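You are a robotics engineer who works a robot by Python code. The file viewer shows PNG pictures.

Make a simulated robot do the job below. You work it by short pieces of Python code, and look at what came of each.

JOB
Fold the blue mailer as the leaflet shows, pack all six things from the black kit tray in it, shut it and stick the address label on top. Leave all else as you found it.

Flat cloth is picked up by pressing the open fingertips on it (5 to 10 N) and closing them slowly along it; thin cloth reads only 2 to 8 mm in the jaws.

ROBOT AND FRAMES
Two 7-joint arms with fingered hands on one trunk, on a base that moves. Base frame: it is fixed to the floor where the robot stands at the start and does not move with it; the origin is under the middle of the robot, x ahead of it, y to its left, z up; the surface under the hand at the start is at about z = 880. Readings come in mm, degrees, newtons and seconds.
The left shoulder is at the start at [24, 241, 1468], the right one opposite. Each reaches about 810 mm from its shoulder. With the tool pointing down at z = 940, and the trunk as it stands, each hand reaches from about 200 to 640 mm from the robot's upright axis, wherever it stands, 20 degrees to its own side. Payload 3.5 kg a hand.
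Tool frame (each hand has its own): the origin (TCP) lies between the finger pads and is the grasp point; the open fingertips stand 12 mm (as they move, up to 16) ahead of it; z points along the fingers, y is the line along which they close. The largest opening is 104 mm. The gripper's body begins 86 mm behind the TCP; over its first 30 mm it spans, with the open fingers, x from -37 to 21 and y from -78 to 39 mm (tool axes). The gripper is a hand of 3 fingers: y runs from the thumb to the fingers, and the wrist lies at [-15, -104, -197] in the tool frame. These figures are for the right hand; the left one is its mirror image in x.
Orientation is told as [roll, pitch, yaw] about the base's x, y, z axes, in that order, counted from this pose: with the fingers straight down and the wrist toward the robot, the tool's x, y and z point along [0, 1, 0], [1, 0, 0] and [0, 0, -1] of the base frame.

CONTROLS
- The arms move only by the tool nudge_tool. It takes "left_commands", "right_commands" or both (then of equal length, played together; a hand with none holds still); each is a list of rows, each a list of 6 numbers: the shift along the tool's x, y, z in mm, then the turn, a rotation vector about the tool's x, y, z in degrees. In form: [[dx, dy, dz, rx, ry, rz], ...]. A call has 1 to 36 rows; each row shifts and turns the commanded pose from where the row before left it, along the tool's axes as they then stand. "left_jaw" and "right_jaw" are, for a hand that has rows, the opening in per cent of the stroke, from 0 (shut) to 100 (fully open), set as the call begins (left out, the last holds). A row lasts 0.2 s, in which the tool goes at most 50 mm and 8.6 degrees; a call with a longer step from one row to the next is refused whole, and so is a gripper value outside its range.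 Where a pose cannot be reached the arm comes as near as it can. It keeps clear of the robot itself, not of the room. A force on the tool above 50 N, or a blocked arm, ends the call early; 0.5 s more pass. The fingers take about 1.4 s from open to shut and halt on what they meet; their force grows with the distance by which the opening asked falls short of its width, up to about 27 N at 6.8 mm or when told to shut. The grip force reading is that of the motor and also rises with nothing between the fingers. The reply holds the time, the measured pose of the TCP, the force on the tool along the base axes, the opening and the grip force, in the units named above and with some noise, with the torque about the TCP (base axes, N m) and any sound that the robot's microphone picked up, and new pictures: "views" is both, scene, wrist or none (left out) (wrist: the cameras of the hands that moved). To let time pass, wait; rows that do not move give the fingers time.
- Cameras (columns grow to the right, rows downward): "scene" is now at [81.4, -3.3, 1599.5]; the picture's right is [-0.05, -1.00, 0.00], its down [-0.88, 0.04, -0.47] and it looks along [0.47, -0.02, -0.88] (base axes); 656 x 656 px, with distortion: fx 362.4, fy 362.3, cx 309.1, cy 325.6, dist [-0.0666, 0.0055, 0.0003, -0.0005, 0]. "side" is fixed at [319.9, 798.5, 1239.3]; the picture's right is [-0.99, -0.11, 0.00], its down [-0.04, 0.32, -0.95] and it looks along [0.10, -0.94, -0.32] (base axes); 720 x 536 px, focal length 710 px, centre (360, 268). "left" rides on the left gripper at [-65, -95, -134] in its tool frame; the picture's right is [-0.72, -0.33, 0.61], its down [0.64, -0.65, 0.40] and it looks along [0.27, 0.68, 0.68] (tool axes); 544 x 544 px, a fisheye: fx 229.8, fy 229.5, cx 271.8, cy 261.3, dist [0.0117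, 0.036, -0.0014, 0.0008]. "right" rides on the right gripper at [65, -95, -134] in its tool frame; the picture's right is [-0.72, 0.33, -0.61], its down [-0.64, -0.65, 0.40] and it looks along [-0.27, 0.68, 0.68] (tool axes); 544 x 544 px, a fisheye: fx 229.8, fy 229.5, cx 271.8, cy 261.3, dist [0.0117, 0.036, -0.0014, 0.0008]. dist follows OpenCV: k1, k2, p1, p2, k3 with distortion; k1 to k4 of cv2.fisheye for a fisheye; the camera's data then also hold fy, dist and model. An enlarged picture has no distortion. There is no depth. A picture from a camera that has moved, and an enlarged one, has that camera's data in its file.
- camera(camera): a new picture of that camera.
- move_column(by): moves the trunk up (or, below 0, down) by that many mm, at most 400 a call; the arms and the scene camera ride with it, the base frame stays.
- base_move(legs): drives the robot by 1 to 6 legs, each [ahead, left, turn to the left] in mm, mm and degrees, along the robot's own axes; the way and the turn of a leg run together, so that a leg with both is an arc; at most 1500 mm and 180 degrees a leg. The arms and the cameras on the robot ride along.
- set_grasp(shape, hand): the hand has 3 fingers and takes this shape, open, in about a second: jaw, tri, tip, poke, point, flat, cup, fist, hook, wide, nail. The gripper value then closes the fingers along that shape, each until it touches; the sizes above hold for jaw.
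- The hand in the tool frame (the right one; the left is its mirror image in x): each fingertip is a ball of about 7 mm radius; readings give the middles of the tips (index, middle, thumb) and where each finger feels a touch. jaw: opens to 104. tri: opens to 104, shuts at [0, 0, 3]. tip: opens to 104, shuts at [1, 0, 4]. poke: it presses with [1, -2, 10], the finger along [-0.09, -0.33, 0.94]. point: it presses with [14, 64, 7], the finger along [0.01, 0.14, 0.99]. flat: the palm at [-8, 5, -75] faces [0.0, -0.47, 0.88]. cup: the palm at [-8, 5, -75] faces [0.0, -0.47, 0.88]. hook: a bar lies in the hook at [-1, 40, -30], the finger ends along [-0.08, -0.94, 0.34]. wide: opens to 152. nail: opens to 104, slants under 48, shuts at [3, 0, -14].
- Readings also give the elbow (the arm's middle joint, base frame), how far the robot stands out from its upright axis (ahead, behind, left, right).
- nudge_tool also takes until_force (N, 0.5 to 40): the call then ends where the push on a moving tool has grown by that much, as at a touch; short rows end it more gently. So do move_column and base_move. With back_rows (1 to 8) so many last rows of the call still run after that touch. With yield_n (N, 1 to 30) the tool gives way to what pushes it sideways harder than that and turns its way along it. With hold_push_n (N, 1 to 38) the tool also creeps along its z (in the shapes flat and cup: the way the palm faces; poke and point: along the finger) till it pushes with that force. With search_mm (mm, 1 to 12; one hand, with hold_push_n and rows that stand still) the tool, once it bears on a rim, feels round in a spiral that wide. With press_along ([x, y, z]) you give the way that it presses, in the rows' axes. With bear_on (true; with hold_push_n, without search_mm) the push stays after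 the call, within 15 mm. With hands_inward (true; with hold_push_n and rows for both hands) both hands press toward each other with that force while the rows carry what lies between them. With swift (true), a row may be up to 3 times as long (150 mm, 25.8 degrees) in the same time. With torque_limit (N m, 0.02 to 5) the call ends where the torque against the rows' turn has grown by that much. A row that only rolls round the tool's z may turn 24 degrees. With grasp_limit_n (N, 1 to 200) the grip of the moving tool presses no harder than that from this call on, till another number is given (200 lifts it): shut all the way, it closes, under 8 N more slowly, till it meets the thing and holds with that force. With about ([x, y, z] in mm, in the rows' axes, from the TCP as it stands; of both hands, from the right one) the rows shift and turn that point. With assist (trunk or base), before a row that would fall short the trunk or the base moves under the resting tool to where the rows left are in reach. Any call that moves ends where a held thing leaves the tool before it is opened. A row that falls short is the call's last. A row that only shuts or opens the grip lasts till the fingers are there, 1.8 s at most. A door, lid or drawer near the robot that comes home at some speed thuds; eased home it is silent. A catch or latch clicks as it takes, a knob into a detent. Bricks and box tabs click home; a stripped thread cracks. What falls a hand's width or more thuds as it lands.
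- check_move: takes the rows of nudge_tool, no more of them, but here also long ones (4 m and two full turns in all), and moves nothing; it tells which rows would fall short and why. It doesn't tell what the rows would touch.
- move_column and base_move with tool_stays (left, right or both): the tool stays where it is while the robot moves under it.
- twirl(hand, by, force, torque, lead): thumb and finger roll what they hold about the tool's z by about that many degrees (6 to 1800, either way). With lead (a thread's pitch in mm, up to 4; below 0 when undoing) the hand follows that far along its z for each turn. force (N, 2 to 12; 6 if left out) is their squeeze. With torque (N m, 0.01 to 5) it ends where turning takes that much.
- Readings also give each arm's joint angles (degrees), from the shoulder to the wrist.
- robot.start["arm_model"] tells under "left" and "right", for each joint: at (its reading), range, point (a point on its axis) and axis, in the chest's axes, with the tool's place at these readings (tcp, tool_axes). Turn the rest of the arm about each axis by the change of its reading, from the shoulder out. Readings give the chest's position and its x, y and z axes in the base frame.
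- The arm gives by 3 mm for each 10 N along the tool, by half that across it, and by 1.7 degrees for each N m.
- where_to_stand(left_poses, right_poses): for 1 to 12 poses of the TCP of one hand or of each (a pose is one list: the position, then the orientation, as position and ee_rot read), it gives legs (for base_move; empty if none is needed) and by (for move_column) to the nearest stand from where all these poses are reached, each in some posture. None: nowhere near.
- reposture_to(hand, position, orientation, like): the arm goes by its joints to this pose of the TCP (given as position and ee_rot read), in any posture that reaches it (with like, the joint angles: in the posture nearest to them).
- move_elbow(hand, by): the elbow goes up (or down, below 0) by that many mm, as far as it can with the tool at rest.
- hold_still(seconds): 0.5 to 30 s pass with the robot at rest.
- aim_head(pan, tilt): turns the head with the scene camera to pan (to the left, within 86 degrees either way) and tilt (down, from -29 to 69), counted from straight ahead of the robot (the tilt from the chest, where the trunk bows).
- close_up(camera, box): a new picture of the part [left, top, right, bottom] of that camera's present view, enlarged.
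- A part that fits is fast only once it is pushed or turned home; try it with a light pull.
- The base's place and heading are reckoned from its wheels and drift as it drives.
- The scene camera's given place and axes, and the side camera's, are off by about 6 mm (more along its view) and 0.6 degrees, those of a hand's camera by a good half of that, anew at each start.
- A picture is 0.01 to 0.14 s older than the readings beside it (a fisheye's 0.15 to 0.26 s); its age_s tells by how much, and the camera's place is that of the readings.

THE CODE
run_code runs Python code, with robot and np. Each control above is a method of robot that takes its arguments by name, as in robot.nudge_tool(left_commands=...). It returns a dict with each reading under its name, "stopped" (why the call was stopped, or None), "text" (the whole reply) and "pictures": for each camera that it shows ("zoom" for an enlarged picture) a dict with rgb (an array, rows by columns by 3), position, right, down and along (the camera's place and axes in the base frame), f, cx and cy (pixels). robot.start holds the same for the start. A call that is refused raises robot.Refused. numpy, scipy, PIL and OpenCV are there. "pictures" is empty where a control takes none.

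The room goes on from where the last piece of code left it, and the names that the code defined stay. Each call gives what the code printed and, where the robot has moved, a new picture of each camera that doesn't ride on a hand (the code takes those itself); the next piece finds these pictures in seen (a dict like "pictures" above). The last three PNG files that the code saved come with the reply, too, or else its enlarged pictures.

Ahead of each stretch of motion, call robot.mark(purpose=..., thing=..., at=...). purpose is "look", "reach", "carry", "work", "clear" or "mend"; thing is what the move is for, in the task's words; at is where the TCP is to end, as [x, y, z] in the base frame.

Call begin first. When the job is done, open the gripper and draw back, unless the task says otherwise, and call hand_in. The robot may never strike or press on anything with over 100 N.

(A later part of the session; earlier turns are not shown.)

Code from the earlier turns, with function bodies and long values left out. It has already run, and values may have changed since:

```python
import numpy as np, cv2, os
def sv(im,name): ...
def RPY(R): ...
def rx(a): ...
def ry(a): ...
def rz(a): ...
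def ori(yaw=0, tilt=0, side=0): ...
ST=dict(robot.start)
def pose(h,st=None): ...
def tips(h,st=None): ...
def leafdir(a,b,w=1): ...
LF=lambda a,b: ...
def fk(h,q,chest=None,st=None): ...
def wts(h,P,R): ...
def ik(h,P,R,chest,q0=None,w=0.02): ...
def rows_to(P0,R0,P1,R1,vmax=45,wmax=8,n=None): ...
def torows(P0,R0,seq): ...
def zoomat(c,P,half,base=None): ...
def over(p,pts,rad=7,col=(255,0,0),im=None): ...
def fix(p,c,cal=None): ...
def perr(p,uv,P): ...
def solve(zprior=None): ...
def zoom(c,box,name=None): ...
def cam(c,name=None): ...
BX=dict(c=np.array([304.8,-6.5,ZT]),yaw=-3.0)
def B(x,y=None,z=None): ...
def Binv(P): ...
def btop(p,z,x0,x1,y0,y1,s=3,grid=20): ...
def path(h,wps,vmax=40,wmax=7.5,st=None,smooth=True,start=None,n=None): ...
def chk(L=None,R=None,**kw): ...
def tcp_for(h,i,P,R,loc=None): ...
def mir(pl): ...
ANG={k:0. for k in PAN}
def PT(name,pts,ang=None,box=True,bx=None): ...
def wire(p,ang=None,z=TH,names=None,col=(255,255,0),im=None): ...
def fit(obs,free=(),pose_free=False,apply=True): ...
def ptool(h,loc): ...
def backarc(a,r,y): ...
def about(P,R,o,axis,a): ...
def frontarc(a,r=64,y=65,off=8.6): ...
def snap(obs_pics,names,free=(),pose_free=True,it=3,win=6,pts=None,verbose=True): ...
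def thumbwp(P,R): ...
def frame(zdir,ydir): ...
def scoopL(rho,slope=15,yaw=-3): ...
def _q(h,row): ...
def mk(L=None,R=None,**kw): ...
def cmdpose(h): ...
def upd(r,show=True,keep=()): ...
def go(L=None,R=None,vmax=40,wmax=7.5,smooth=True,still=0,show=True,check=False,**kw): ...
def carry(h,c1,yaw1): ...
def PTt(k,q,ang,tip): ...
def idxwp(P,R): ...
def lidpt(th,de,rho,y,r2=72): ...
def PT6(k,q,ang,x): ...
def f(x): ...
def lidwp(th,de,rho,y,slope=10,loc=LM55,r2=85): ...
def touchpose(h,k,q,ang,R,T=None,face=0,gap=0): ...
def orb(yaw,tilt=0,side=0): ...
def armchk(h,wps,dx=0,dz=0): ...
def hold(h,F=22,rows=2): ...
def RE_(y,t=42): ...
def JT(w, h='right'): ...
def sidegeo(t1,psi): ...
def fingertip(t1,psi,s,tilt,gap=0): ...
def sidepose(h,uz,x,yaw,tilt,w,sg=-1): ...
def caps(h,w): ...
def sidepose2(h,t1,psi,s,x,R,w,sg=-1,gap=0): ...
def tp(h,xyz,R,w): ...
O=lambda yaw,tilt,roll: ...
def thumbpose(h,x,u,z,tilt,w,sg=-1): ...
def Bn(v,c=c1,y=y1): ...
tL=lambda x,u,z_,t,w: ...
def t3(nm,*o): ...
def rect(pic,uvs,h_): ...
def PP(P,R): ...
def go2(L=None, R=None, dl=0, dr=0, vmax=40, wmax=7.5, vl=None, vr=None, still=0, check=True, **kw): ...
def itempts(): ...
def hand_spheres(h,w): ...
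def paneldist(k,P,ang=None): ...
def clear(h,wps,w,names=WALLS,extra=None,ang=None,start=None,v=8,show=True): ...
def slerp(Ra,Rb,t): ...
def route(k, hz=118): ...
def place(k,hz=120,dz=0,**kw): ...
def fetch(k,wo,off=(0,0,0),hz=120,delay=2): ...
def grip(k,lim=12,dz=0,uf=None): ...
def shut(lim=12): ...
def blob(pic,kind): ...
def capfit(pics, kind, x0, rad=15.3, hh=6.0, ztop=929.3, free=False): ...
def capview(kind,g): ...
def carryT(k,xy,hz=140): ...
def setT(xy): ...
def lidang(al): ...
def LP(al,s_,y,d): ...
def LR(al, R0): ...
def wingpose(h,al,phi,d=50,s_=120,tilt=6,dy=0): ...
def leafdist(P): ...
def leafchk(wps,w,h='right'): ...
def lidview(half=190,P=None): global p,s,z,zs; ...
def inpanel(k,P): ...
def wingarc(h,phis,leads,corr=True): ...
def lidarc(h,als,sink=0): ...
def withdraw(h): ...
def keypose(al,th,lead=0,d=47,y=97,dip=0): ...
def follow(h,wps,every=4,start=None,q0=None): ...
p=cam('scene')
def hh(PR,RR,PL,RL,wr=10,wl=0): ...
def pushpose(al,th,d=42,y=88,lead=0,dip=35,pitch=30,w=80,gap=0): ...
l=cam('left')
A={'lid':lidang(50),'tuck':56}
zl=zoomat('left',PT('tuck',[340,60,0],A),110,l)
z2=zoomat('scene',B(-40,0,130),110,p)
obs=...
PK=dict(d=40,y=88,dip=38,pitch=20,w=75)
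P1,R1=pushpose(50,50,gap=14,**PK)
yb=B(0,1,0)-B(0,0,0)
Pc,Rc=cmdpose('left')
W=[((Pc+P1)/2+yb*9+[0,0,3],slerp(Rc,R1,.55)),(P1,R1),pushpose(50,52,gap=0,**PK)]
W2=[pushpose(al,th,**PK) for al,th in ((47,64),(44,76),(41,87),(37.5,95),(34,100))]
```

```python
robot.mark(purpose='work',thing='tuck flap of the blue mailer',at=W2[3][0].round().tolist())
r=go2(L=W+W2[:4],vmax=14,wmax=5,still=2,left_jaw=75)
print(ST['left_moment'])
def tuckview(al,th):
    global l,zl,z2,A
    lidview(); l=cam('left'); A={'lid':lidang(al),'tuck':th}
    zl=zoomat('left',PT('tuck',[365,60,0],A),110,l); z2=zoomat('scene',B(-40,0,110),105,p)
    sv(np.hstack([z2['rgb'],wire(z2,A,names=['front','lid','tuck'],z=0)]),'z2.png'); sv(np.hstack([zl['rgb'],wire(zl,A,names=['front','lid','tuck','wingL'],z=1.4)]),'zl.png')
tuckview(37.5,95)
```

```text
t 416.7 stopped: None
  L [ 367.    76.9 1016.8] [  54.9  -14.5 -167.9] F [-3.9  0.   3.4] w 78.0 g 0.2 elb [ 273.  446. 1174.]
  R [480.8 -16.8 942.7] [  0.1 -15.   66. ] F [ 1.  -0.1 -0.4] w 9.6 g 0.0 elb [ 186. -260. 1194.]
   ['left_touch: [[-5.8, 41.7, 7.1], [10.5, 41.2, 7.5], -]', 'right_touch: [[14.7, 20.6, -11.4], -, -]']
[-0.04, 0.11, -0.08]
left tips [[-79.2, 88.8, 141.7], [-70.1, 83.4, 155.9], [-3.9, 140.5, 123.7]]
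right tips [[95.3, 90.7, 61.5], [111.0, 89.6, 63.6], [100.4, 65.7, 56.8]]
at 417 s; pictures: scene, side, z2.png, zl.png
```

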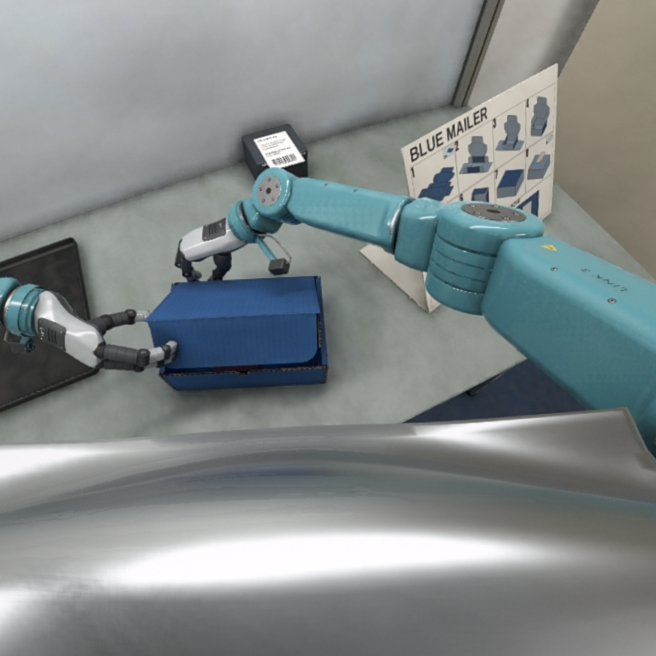

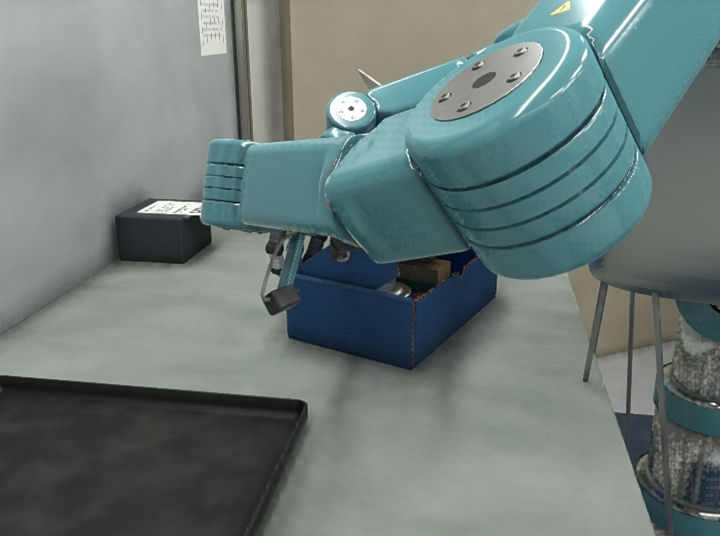

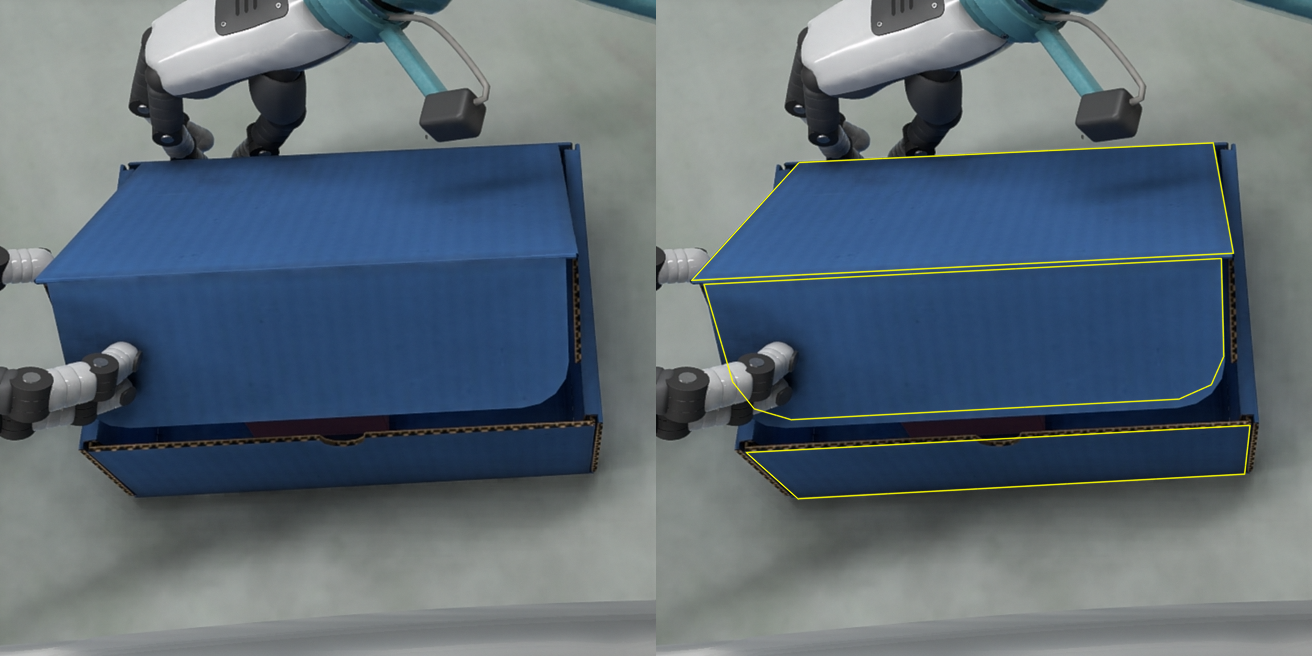

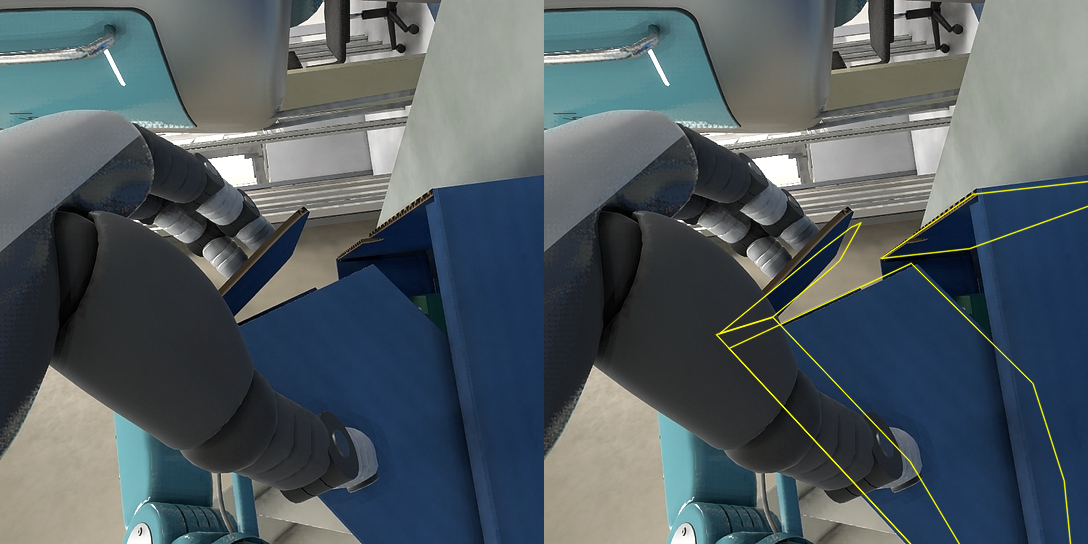

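```python
ANG.update(lid=lidang(37.5),tuck=89)
obs=[(z2,(37,281),'lid',[318.3,114.3,0]),(z2,(577,256),'lid',[318.3,-114.3,0]),(z2,(133,427),'tuck',[390,88,0]),(z2,(522,407),'tuck',[390,-88,0]),
     (zl,(304,207),'tuck',[390,88,0]),(zl,(374,265),'wingL',[287.3,182.6,0])]
fit(obs,('lid','tuck'))
print('alpha',180-ANG['back']-ANG['lid'], inpanel('tuck',tips('left')).round(1))
for al,th in ((37.5,ANG['tuck']),(32,98),(30,100),(28,101),(27,102),(26,102),(25,102)):
    print(al,round(th),Binv(PT('tuck',[390,0,0],{'lid':lidang(al),'tuck':th})).round(1))
print(Binv(PT('front',[[-158.3,0,2.8],[-158.3,0,0]])).round(1))
```

```text
{'lid': 53.8, 'tuck': 89.6} [356.9 -46.  879.6] -24.51 res [0.6 0.5 1.1 0.6 0.8 1.8]
alpha 37.15328585597123 [[366.4  88.8  -7.2]
 [349.6  83.4  -8.7]
 [334.8 140.5  63.4]]
37.5 90 [-88.7  -0.  120.4]
32 98 [-82.7  -0.   98.7]
30 100 [-81.   0.  92.]
28 101 [-80.1  -0.   85.9]
27 102 [-79.    0.   82.7]
26 102 [-79.   -0.   79.9]
25 102 [-79.   0.  77.]
[[-80.7  -0.   78.4]
 [-83.5   0.   78.4]]
at 417 s; pictures: none, as the robot has not moved
```

```python
W3=[pushpose(al,th,**PK) for al,th in ((34,101),(29.5,106))]
robot.mark(purpose='work',thing='lid of the blue mailer',at=W3[-1][0].round().tolist())
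r=go2(L=W3,vmax=7,wmax=3,still=2)
tuckview(29.2,100.5)
zz=zoomat('left',B(-80,100,85),35,l); sv(np.hstack([zz['rgb'],wire(zz,A,names=['front','tuck'],z=0)]),'zz.png')
```

```text
t 418.9 stopped: None
  L [ 368.3   76.4 1001. ] [  66.3    1.2 -169.3] F [-2.2  1.1  1.7] w 78.1 g 0.1 elb [ 248.  460. 1175.]
  R [481.1 -17.5 942.5] [  0.2 -15.   66. ] F [ 2.3 -0.7  0.4] w 11.0 g 0.0 elb [ 186. -260. 1194.]
   ['left_touch: [[-6.6, 42.0, 6.3], -, -]', 'right_touch: [[13.8, 22.2, -10.7], -, -]']
left tips [[-77.2, 88.9, 113.2], [-73.4, 83.5, 129.6], [-0.1, 140.5, 121.2]]
right tips [[95.6, 90.9, 62.4], [111.5, 89.0, 63.3], [100.9, 65.2, 56.6]]
at 419 s; pictures: scene, side, z2.png, zl.png, zz.png
```

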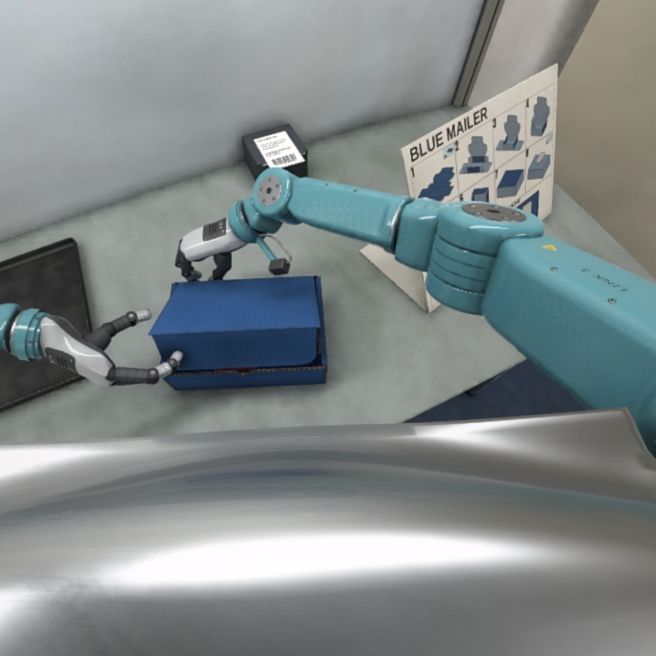

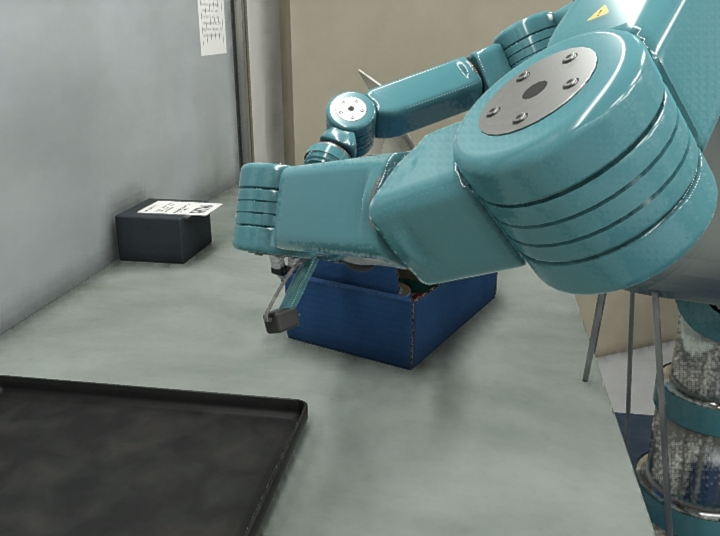

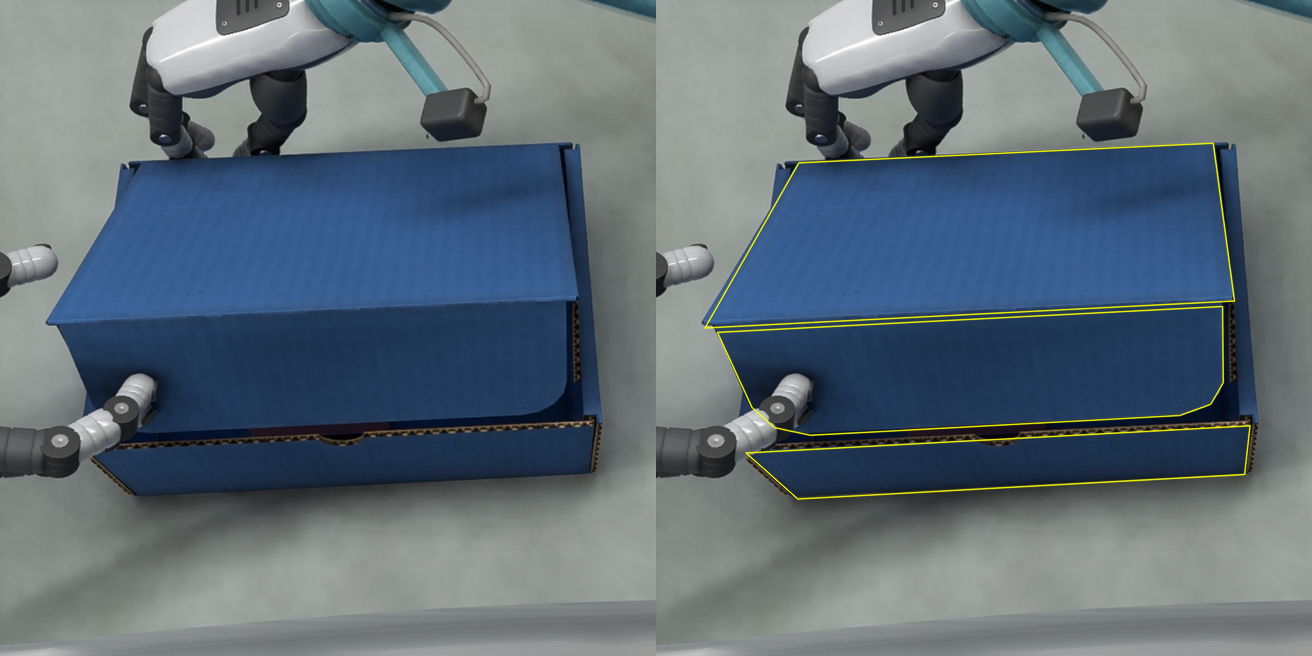

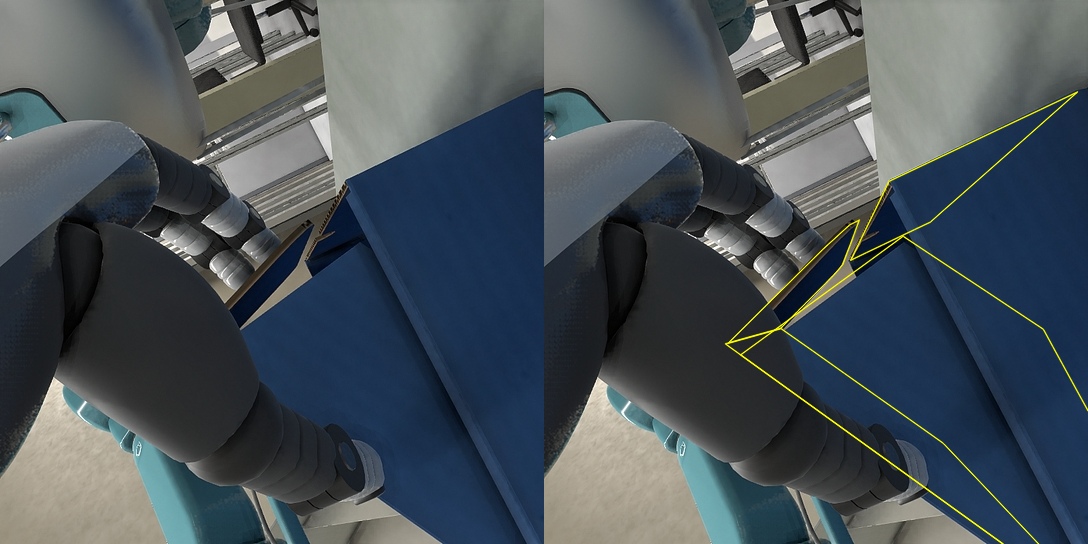

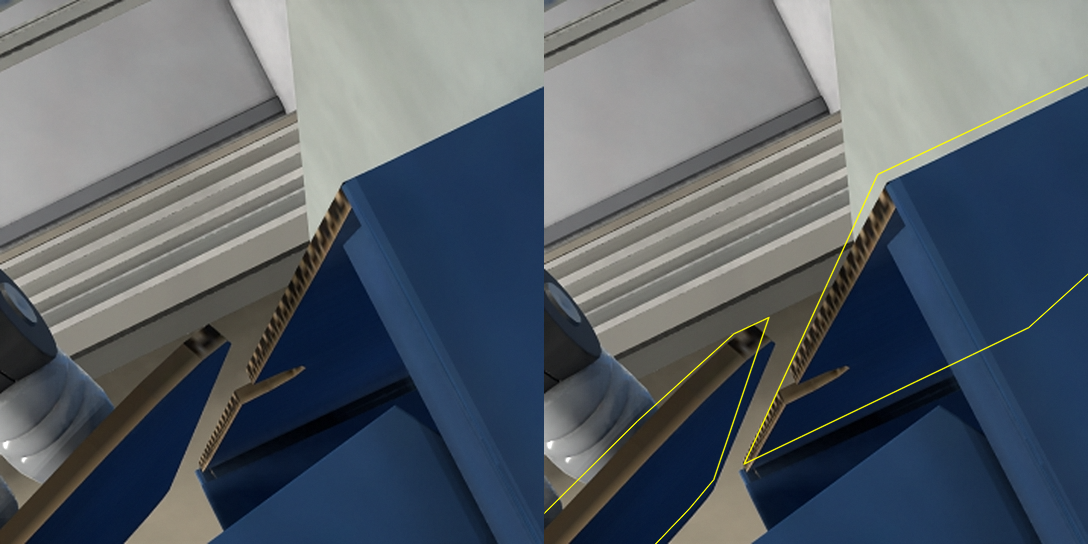

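```python
W3=[pushpose(al,th,**PK) for al,th in ((28.5,108),(27,108.5))]
robot.mark(purpose='work',thing='lid of the blue mailer',at=W3[-1][0].round().tolist())
r=go2(L=W3,vmax=4,wmax=2,still=2)
tuckview(27.3,103)
zz=zoomat('left',B(-80,100,82),25,l); sv(np.hstack([zz['rgb'],wire(zz,A,names=['front','tuck'],z=0)]),'zz.png')
```

```text
t 420.4 stopped: None
  L [367.9  79.6 997.7] [  69.2    4.9 -168.9] F [-2.   1.8  0.7] w 79.4 g 0.0 elb [ 242.  463. 1170.]
  R [481.  -17.1 942.5] [  0.2 -15.   66. ] F [ 1.2 -1.2 -0.8] w 11.0 g 0.1 elb [ 186. -260. 1194.]
   ['left_touch: [[-7.2, 41.7, 8.1], -, -]', 'right_touch: [[13.6, 21.0, -11.1], -, -]']
left tips [[-77.9, 91.5, 107.1], [-75.5, 86.1, 123.7], [-2.0, 143.4, 121.1]]
right tips [[95.2, 90.2, 62.1], [111.3, 89.4, 63.3], [100.7, 65.5, 56.6]]
at 420 s; pictures: scene, side, z2.png, zl.png, zz.png
```

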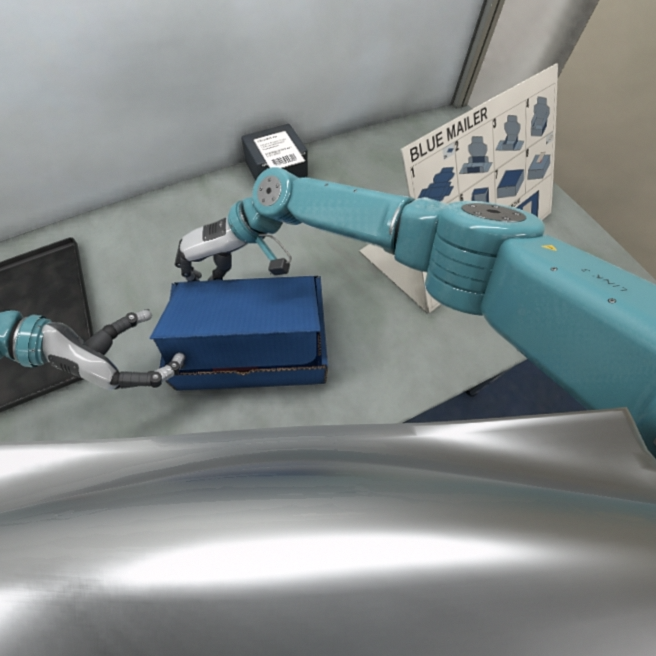

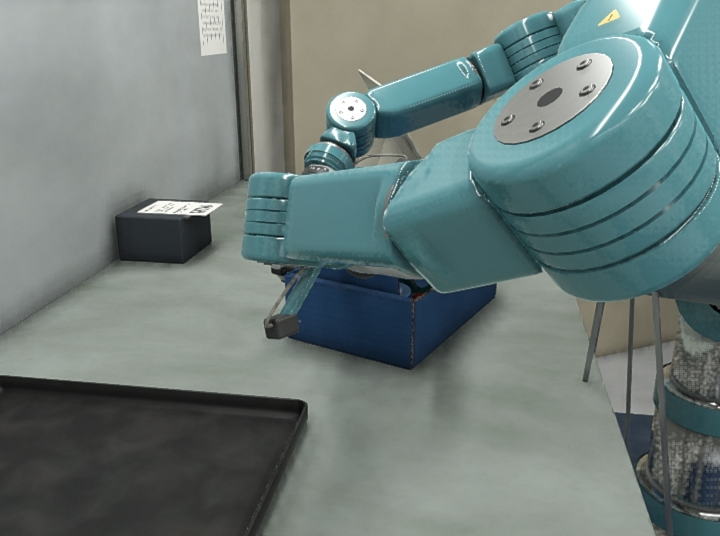

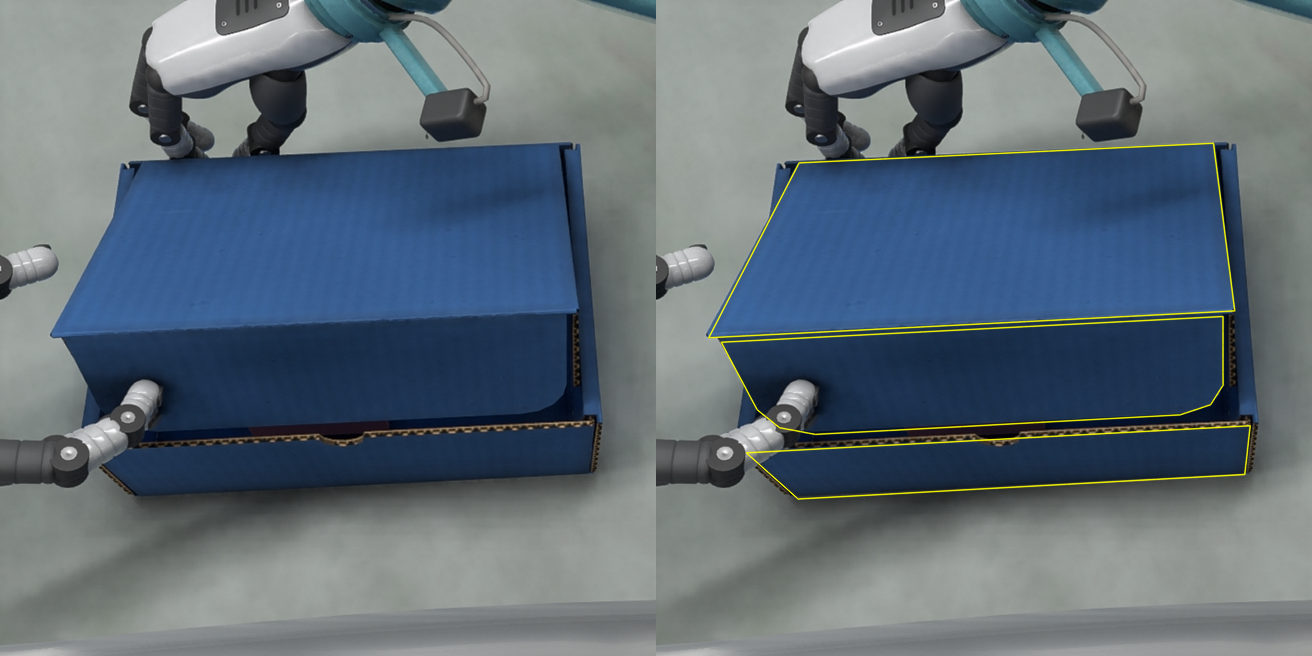

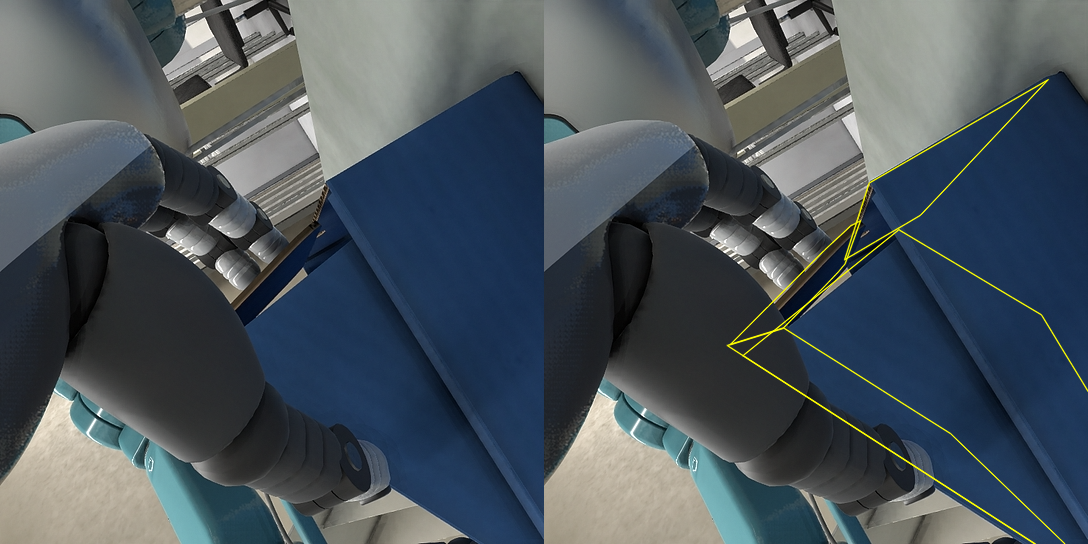

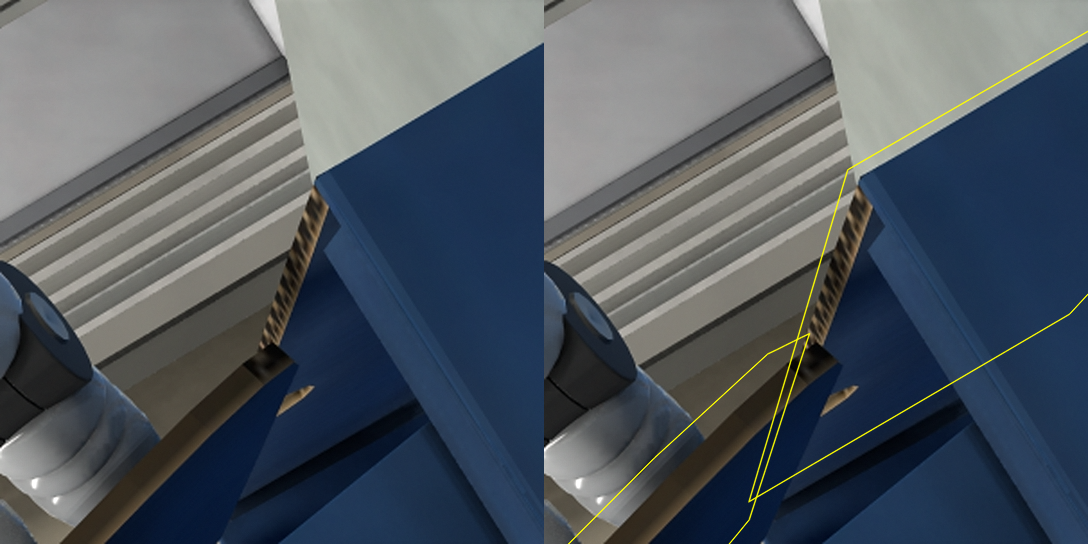

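```python
W3=[pushpose(al,th,**PK) for al,th in ((24.5,107.5),(22,106),(19.8,104.5))]
for P,R in W3: print(Binv(P+JT(75,'left')@R.T).round(1).tolist())
robot.mark(purpose='work',thing='lid of the blue mailer',at=W3[-1][0].round().tolist())
r=go2(L=W3,vmax=5,wmax=2,still=2)
tuckview(20,99.5)
```

```text
[[-77.0, 90.6, 98.7], [-74.3, 85.4, 114.7], [-2.1, 142.6, 115.0]]
[[-79.0, 90.6, 92.1], [-76.5, 85.4, 108.1], [-4.3, 142.6, 109.7]]
[[-80.6, 90.6, 86.2], [-78.3, 85.4, 102.3], [-6.1, 142.6, 104.7]]
t 422.3 stopped: None
  L [363.   80.4 979.5] [  70.9    7.7 -169. ] F [-2.2  1.1  1.2] w 78.1 g 0.1 elb [ 232.  462. 1164.]
  R [481.  -17.2 942.5] [  0.2 -15.   66. ] F [ 1.8 -0.4  0.2] w 11.5 g 0.1 elb [ 186. -260. 1194.]
   ['left_touch: [[-6.6, 41.8, 7.7], -, -]', 'right_touch: [[13.7, 22.1, -11.2], -, -]']
left tips [[-82.2, 90.4, 86.7], [-80.7, 85.0, 103.5], [-6.9, 141.9, 105.2]]
right tips [[95.3, 90.1, 62.1], [111.3, 89.3, 63.3], [100.7, 65.4, 56.6]]
at 422 s; pictures: scene, side, z2.png, zl.png
```

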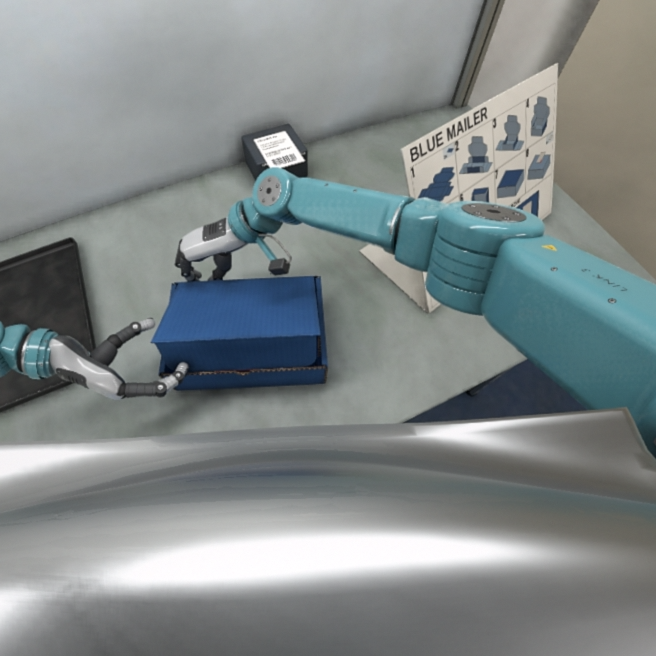

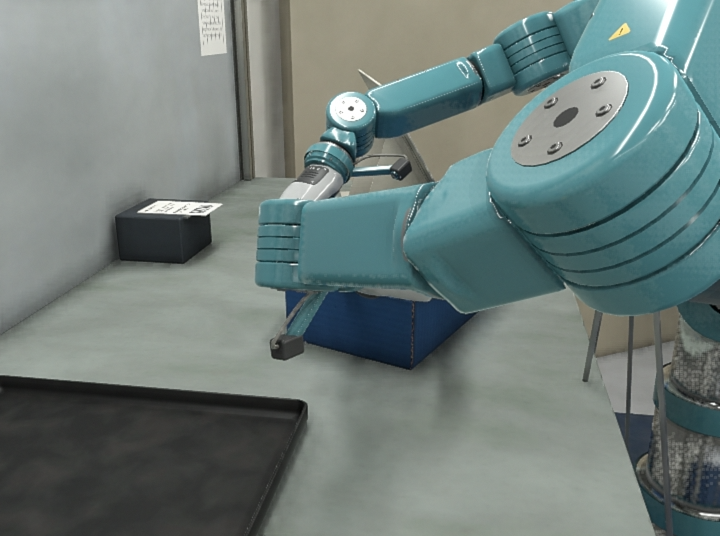

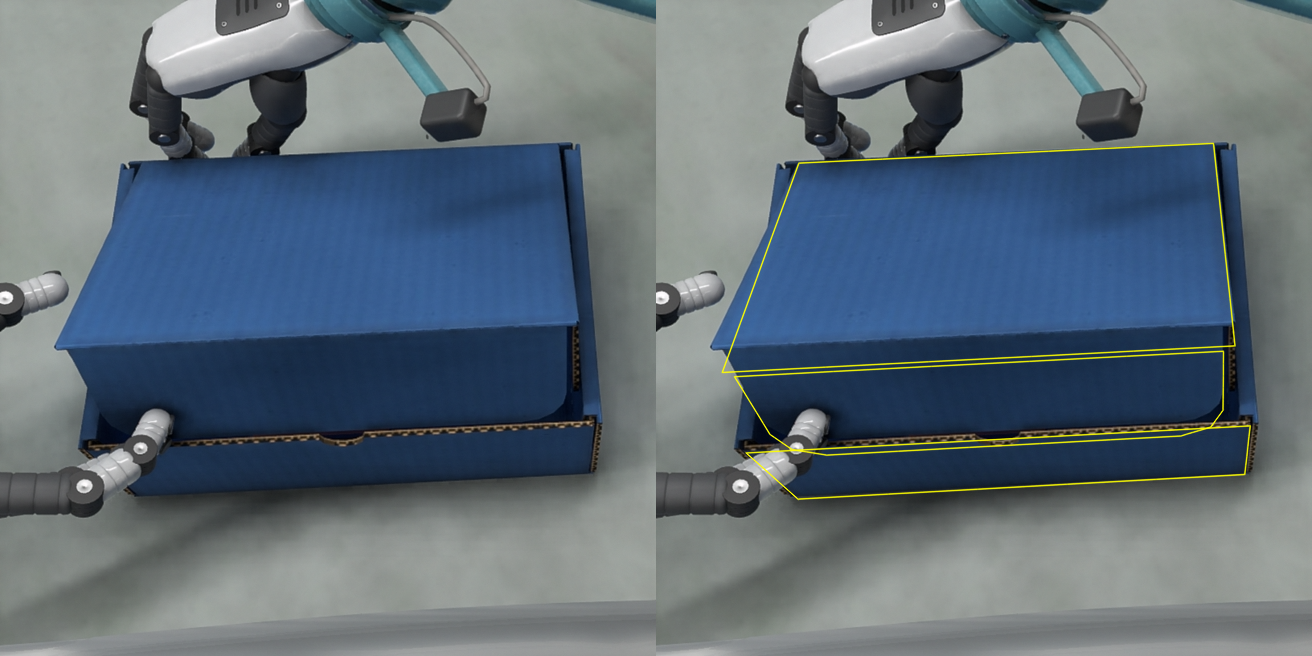

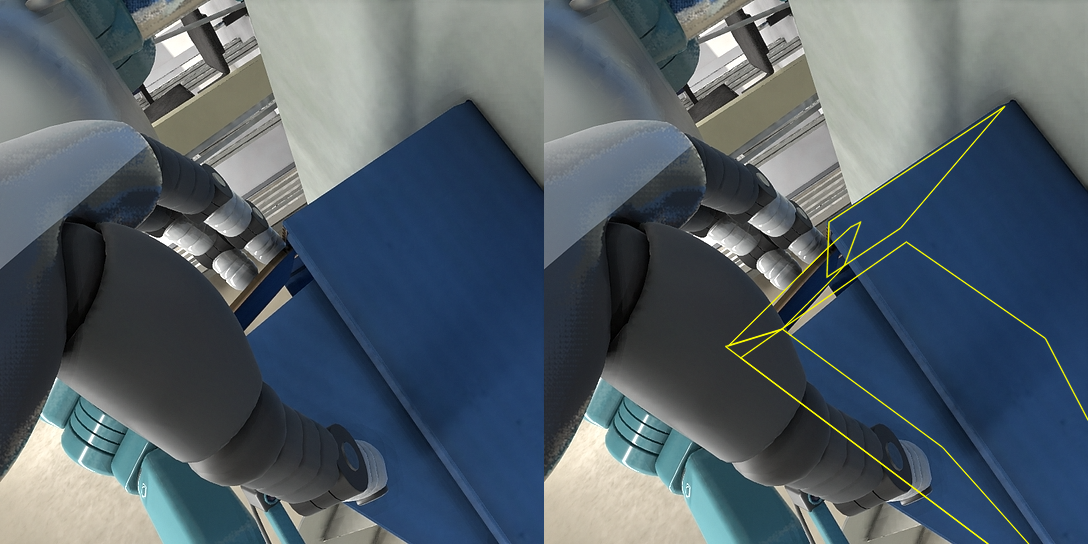

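```python
r=upd(robot.hold_still(seconds=1.5),keep=('left','right')); print(ST['left_contact_force'],ST['left_moment'],ST['right_contact_force'])
print(rz(-BX['yaw'])@np.array(ST['left_contact_force']), rz(-BX['yaw'])@np.array(ST['right_contact_force']))
tuckview(24.3,102)
fit([(z2,(55,348),'lid',[318.3,114.3,0]),(z2,(578,323),'lid',[318.3,-114.3,0])],('lid',)); print('alpha',180-ANG['back']-ANG['lid'])
ANG['tuck']=102; print(inpanel('tuck',tips('left')).round(1), Binv(PT('tuck',[390,0,0])))
zz=zoomat('left',B(-80,100,82),30,l); sv(np.hstack([zz['rgb'],wire(zz,names=['front','tuck'],z=0)]),'zz.png')
rr=cam('right'); sv(rr['rgb'],'zl.png')
```

```text
t 423.8 stopped: None
  L [362.9  80.2 979.6] [  70.9    7.7 -169. ] F [-2.5  0.8  1. ] w 78.1 g 0.1 elb [ 232.  462. 1164.]
  R [480.9 -17.  942.6] [  0.2 -15.   66. ] F [1.5 0.  0.5] w 9.6 g 0.1 elb [ 186. -260. 1194.]
[-2.5, 0.8, 1.0] [0.02, 0.08, -0.04] [1.5, 0.0, 0.5]
[-2.6 -0.3  1. ] [1.4 0.6 0.5]
left tips [[-82.2, 90.2, 86.8], [-80.7, 84.7, 103.6], [-7.0, 141.7, 105.3]]
right tips [[94.4, 91.5, 60.9], [111.1, 89.4, 63.4], [100.5, 65.6, 56.7]]
{'lid': 65.9} [356.9 -46.  879.6] -24.51 res [0.6 0.5]
alpha 25.00515652272199
[[381.2  90.2  -6.7]
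 [364.5  84.7  -9. ]
 [346.2 141.7  62.5]] [-79.   -0.   77.1]
at 424 s; pictures: scene, side, z2.png, zz.png, zl.png
```

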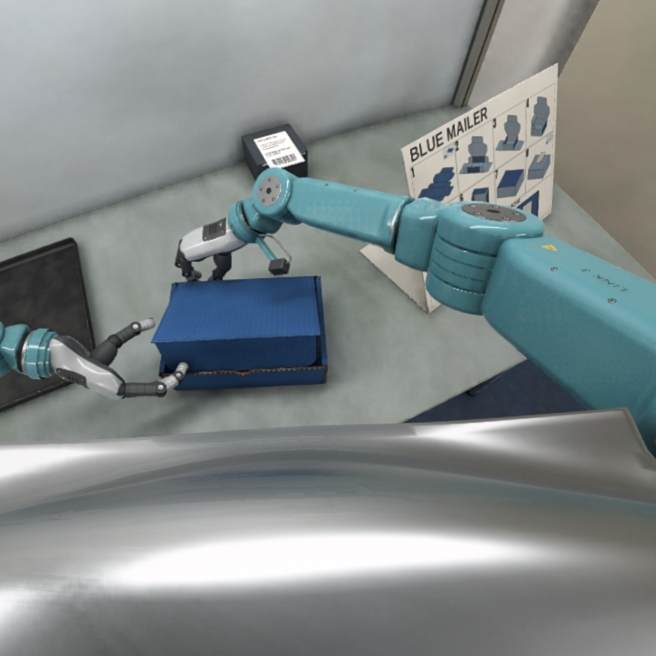

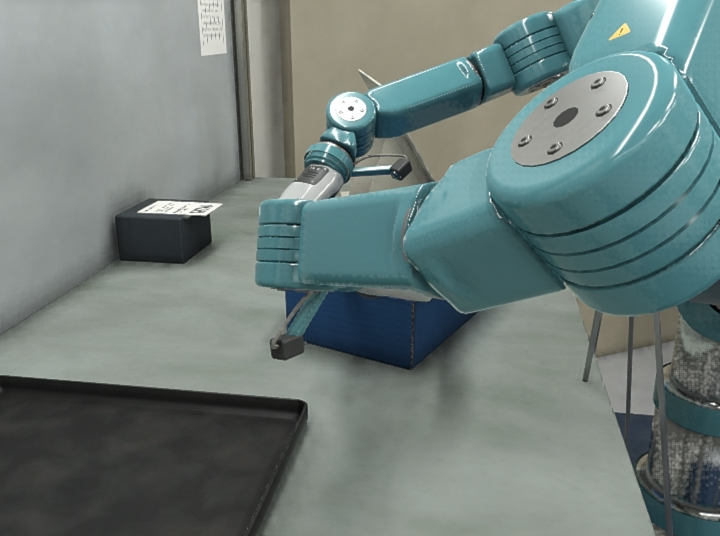

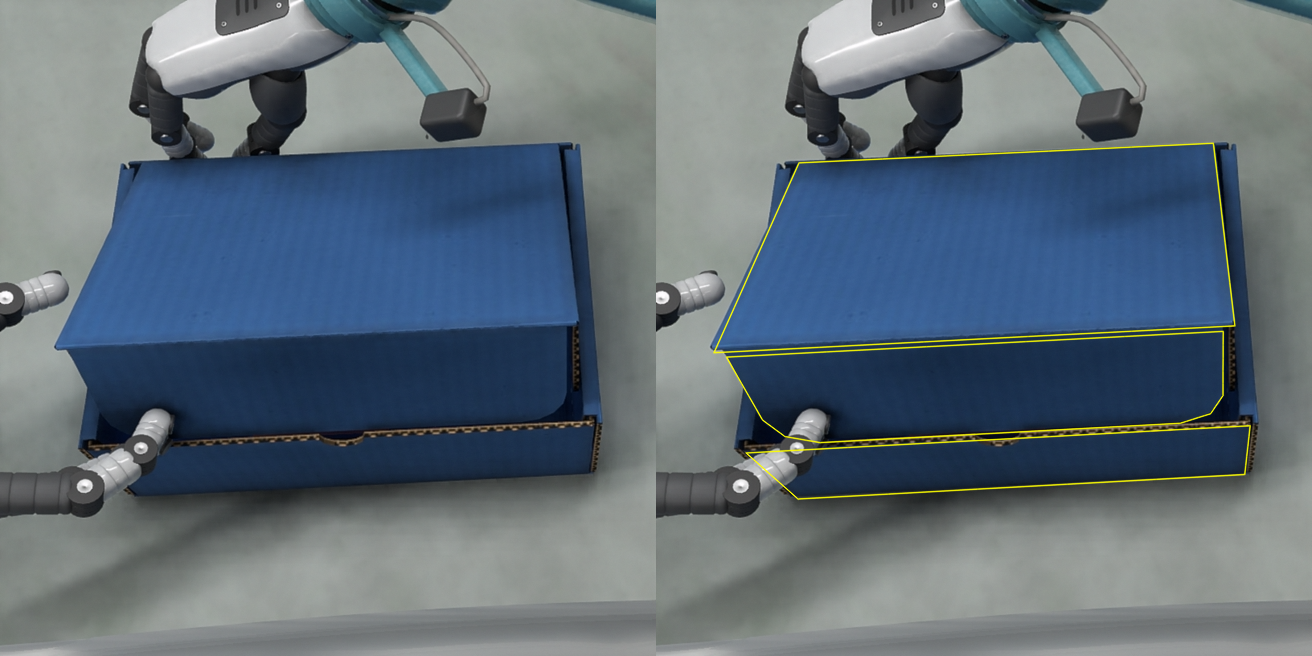

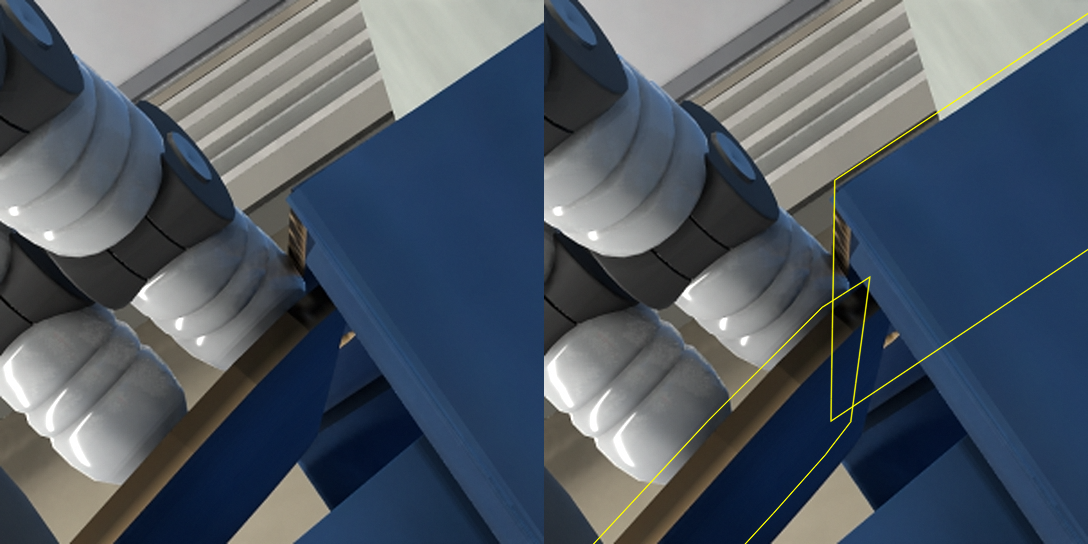

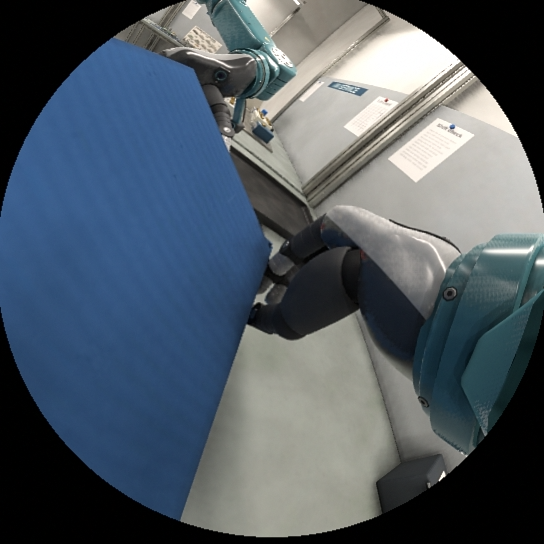

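```python
zs_=[zoomat('scene',B(-80,y,79),32,p) for y in (60,0,-85)]
sv(np.hstack([cv2.convertScaleAbs(q['rgb'],alpha=2.0) for q in zs_]),'z2.png')
zz2=zoomat('left',B(-80,60,79),14,l); sv(cv2.convertScaleAbs(zz2['rgb'],alpha=2.0),'zz.png')
```

```text
at 424 s; pictures: z2.png, zz.png
```

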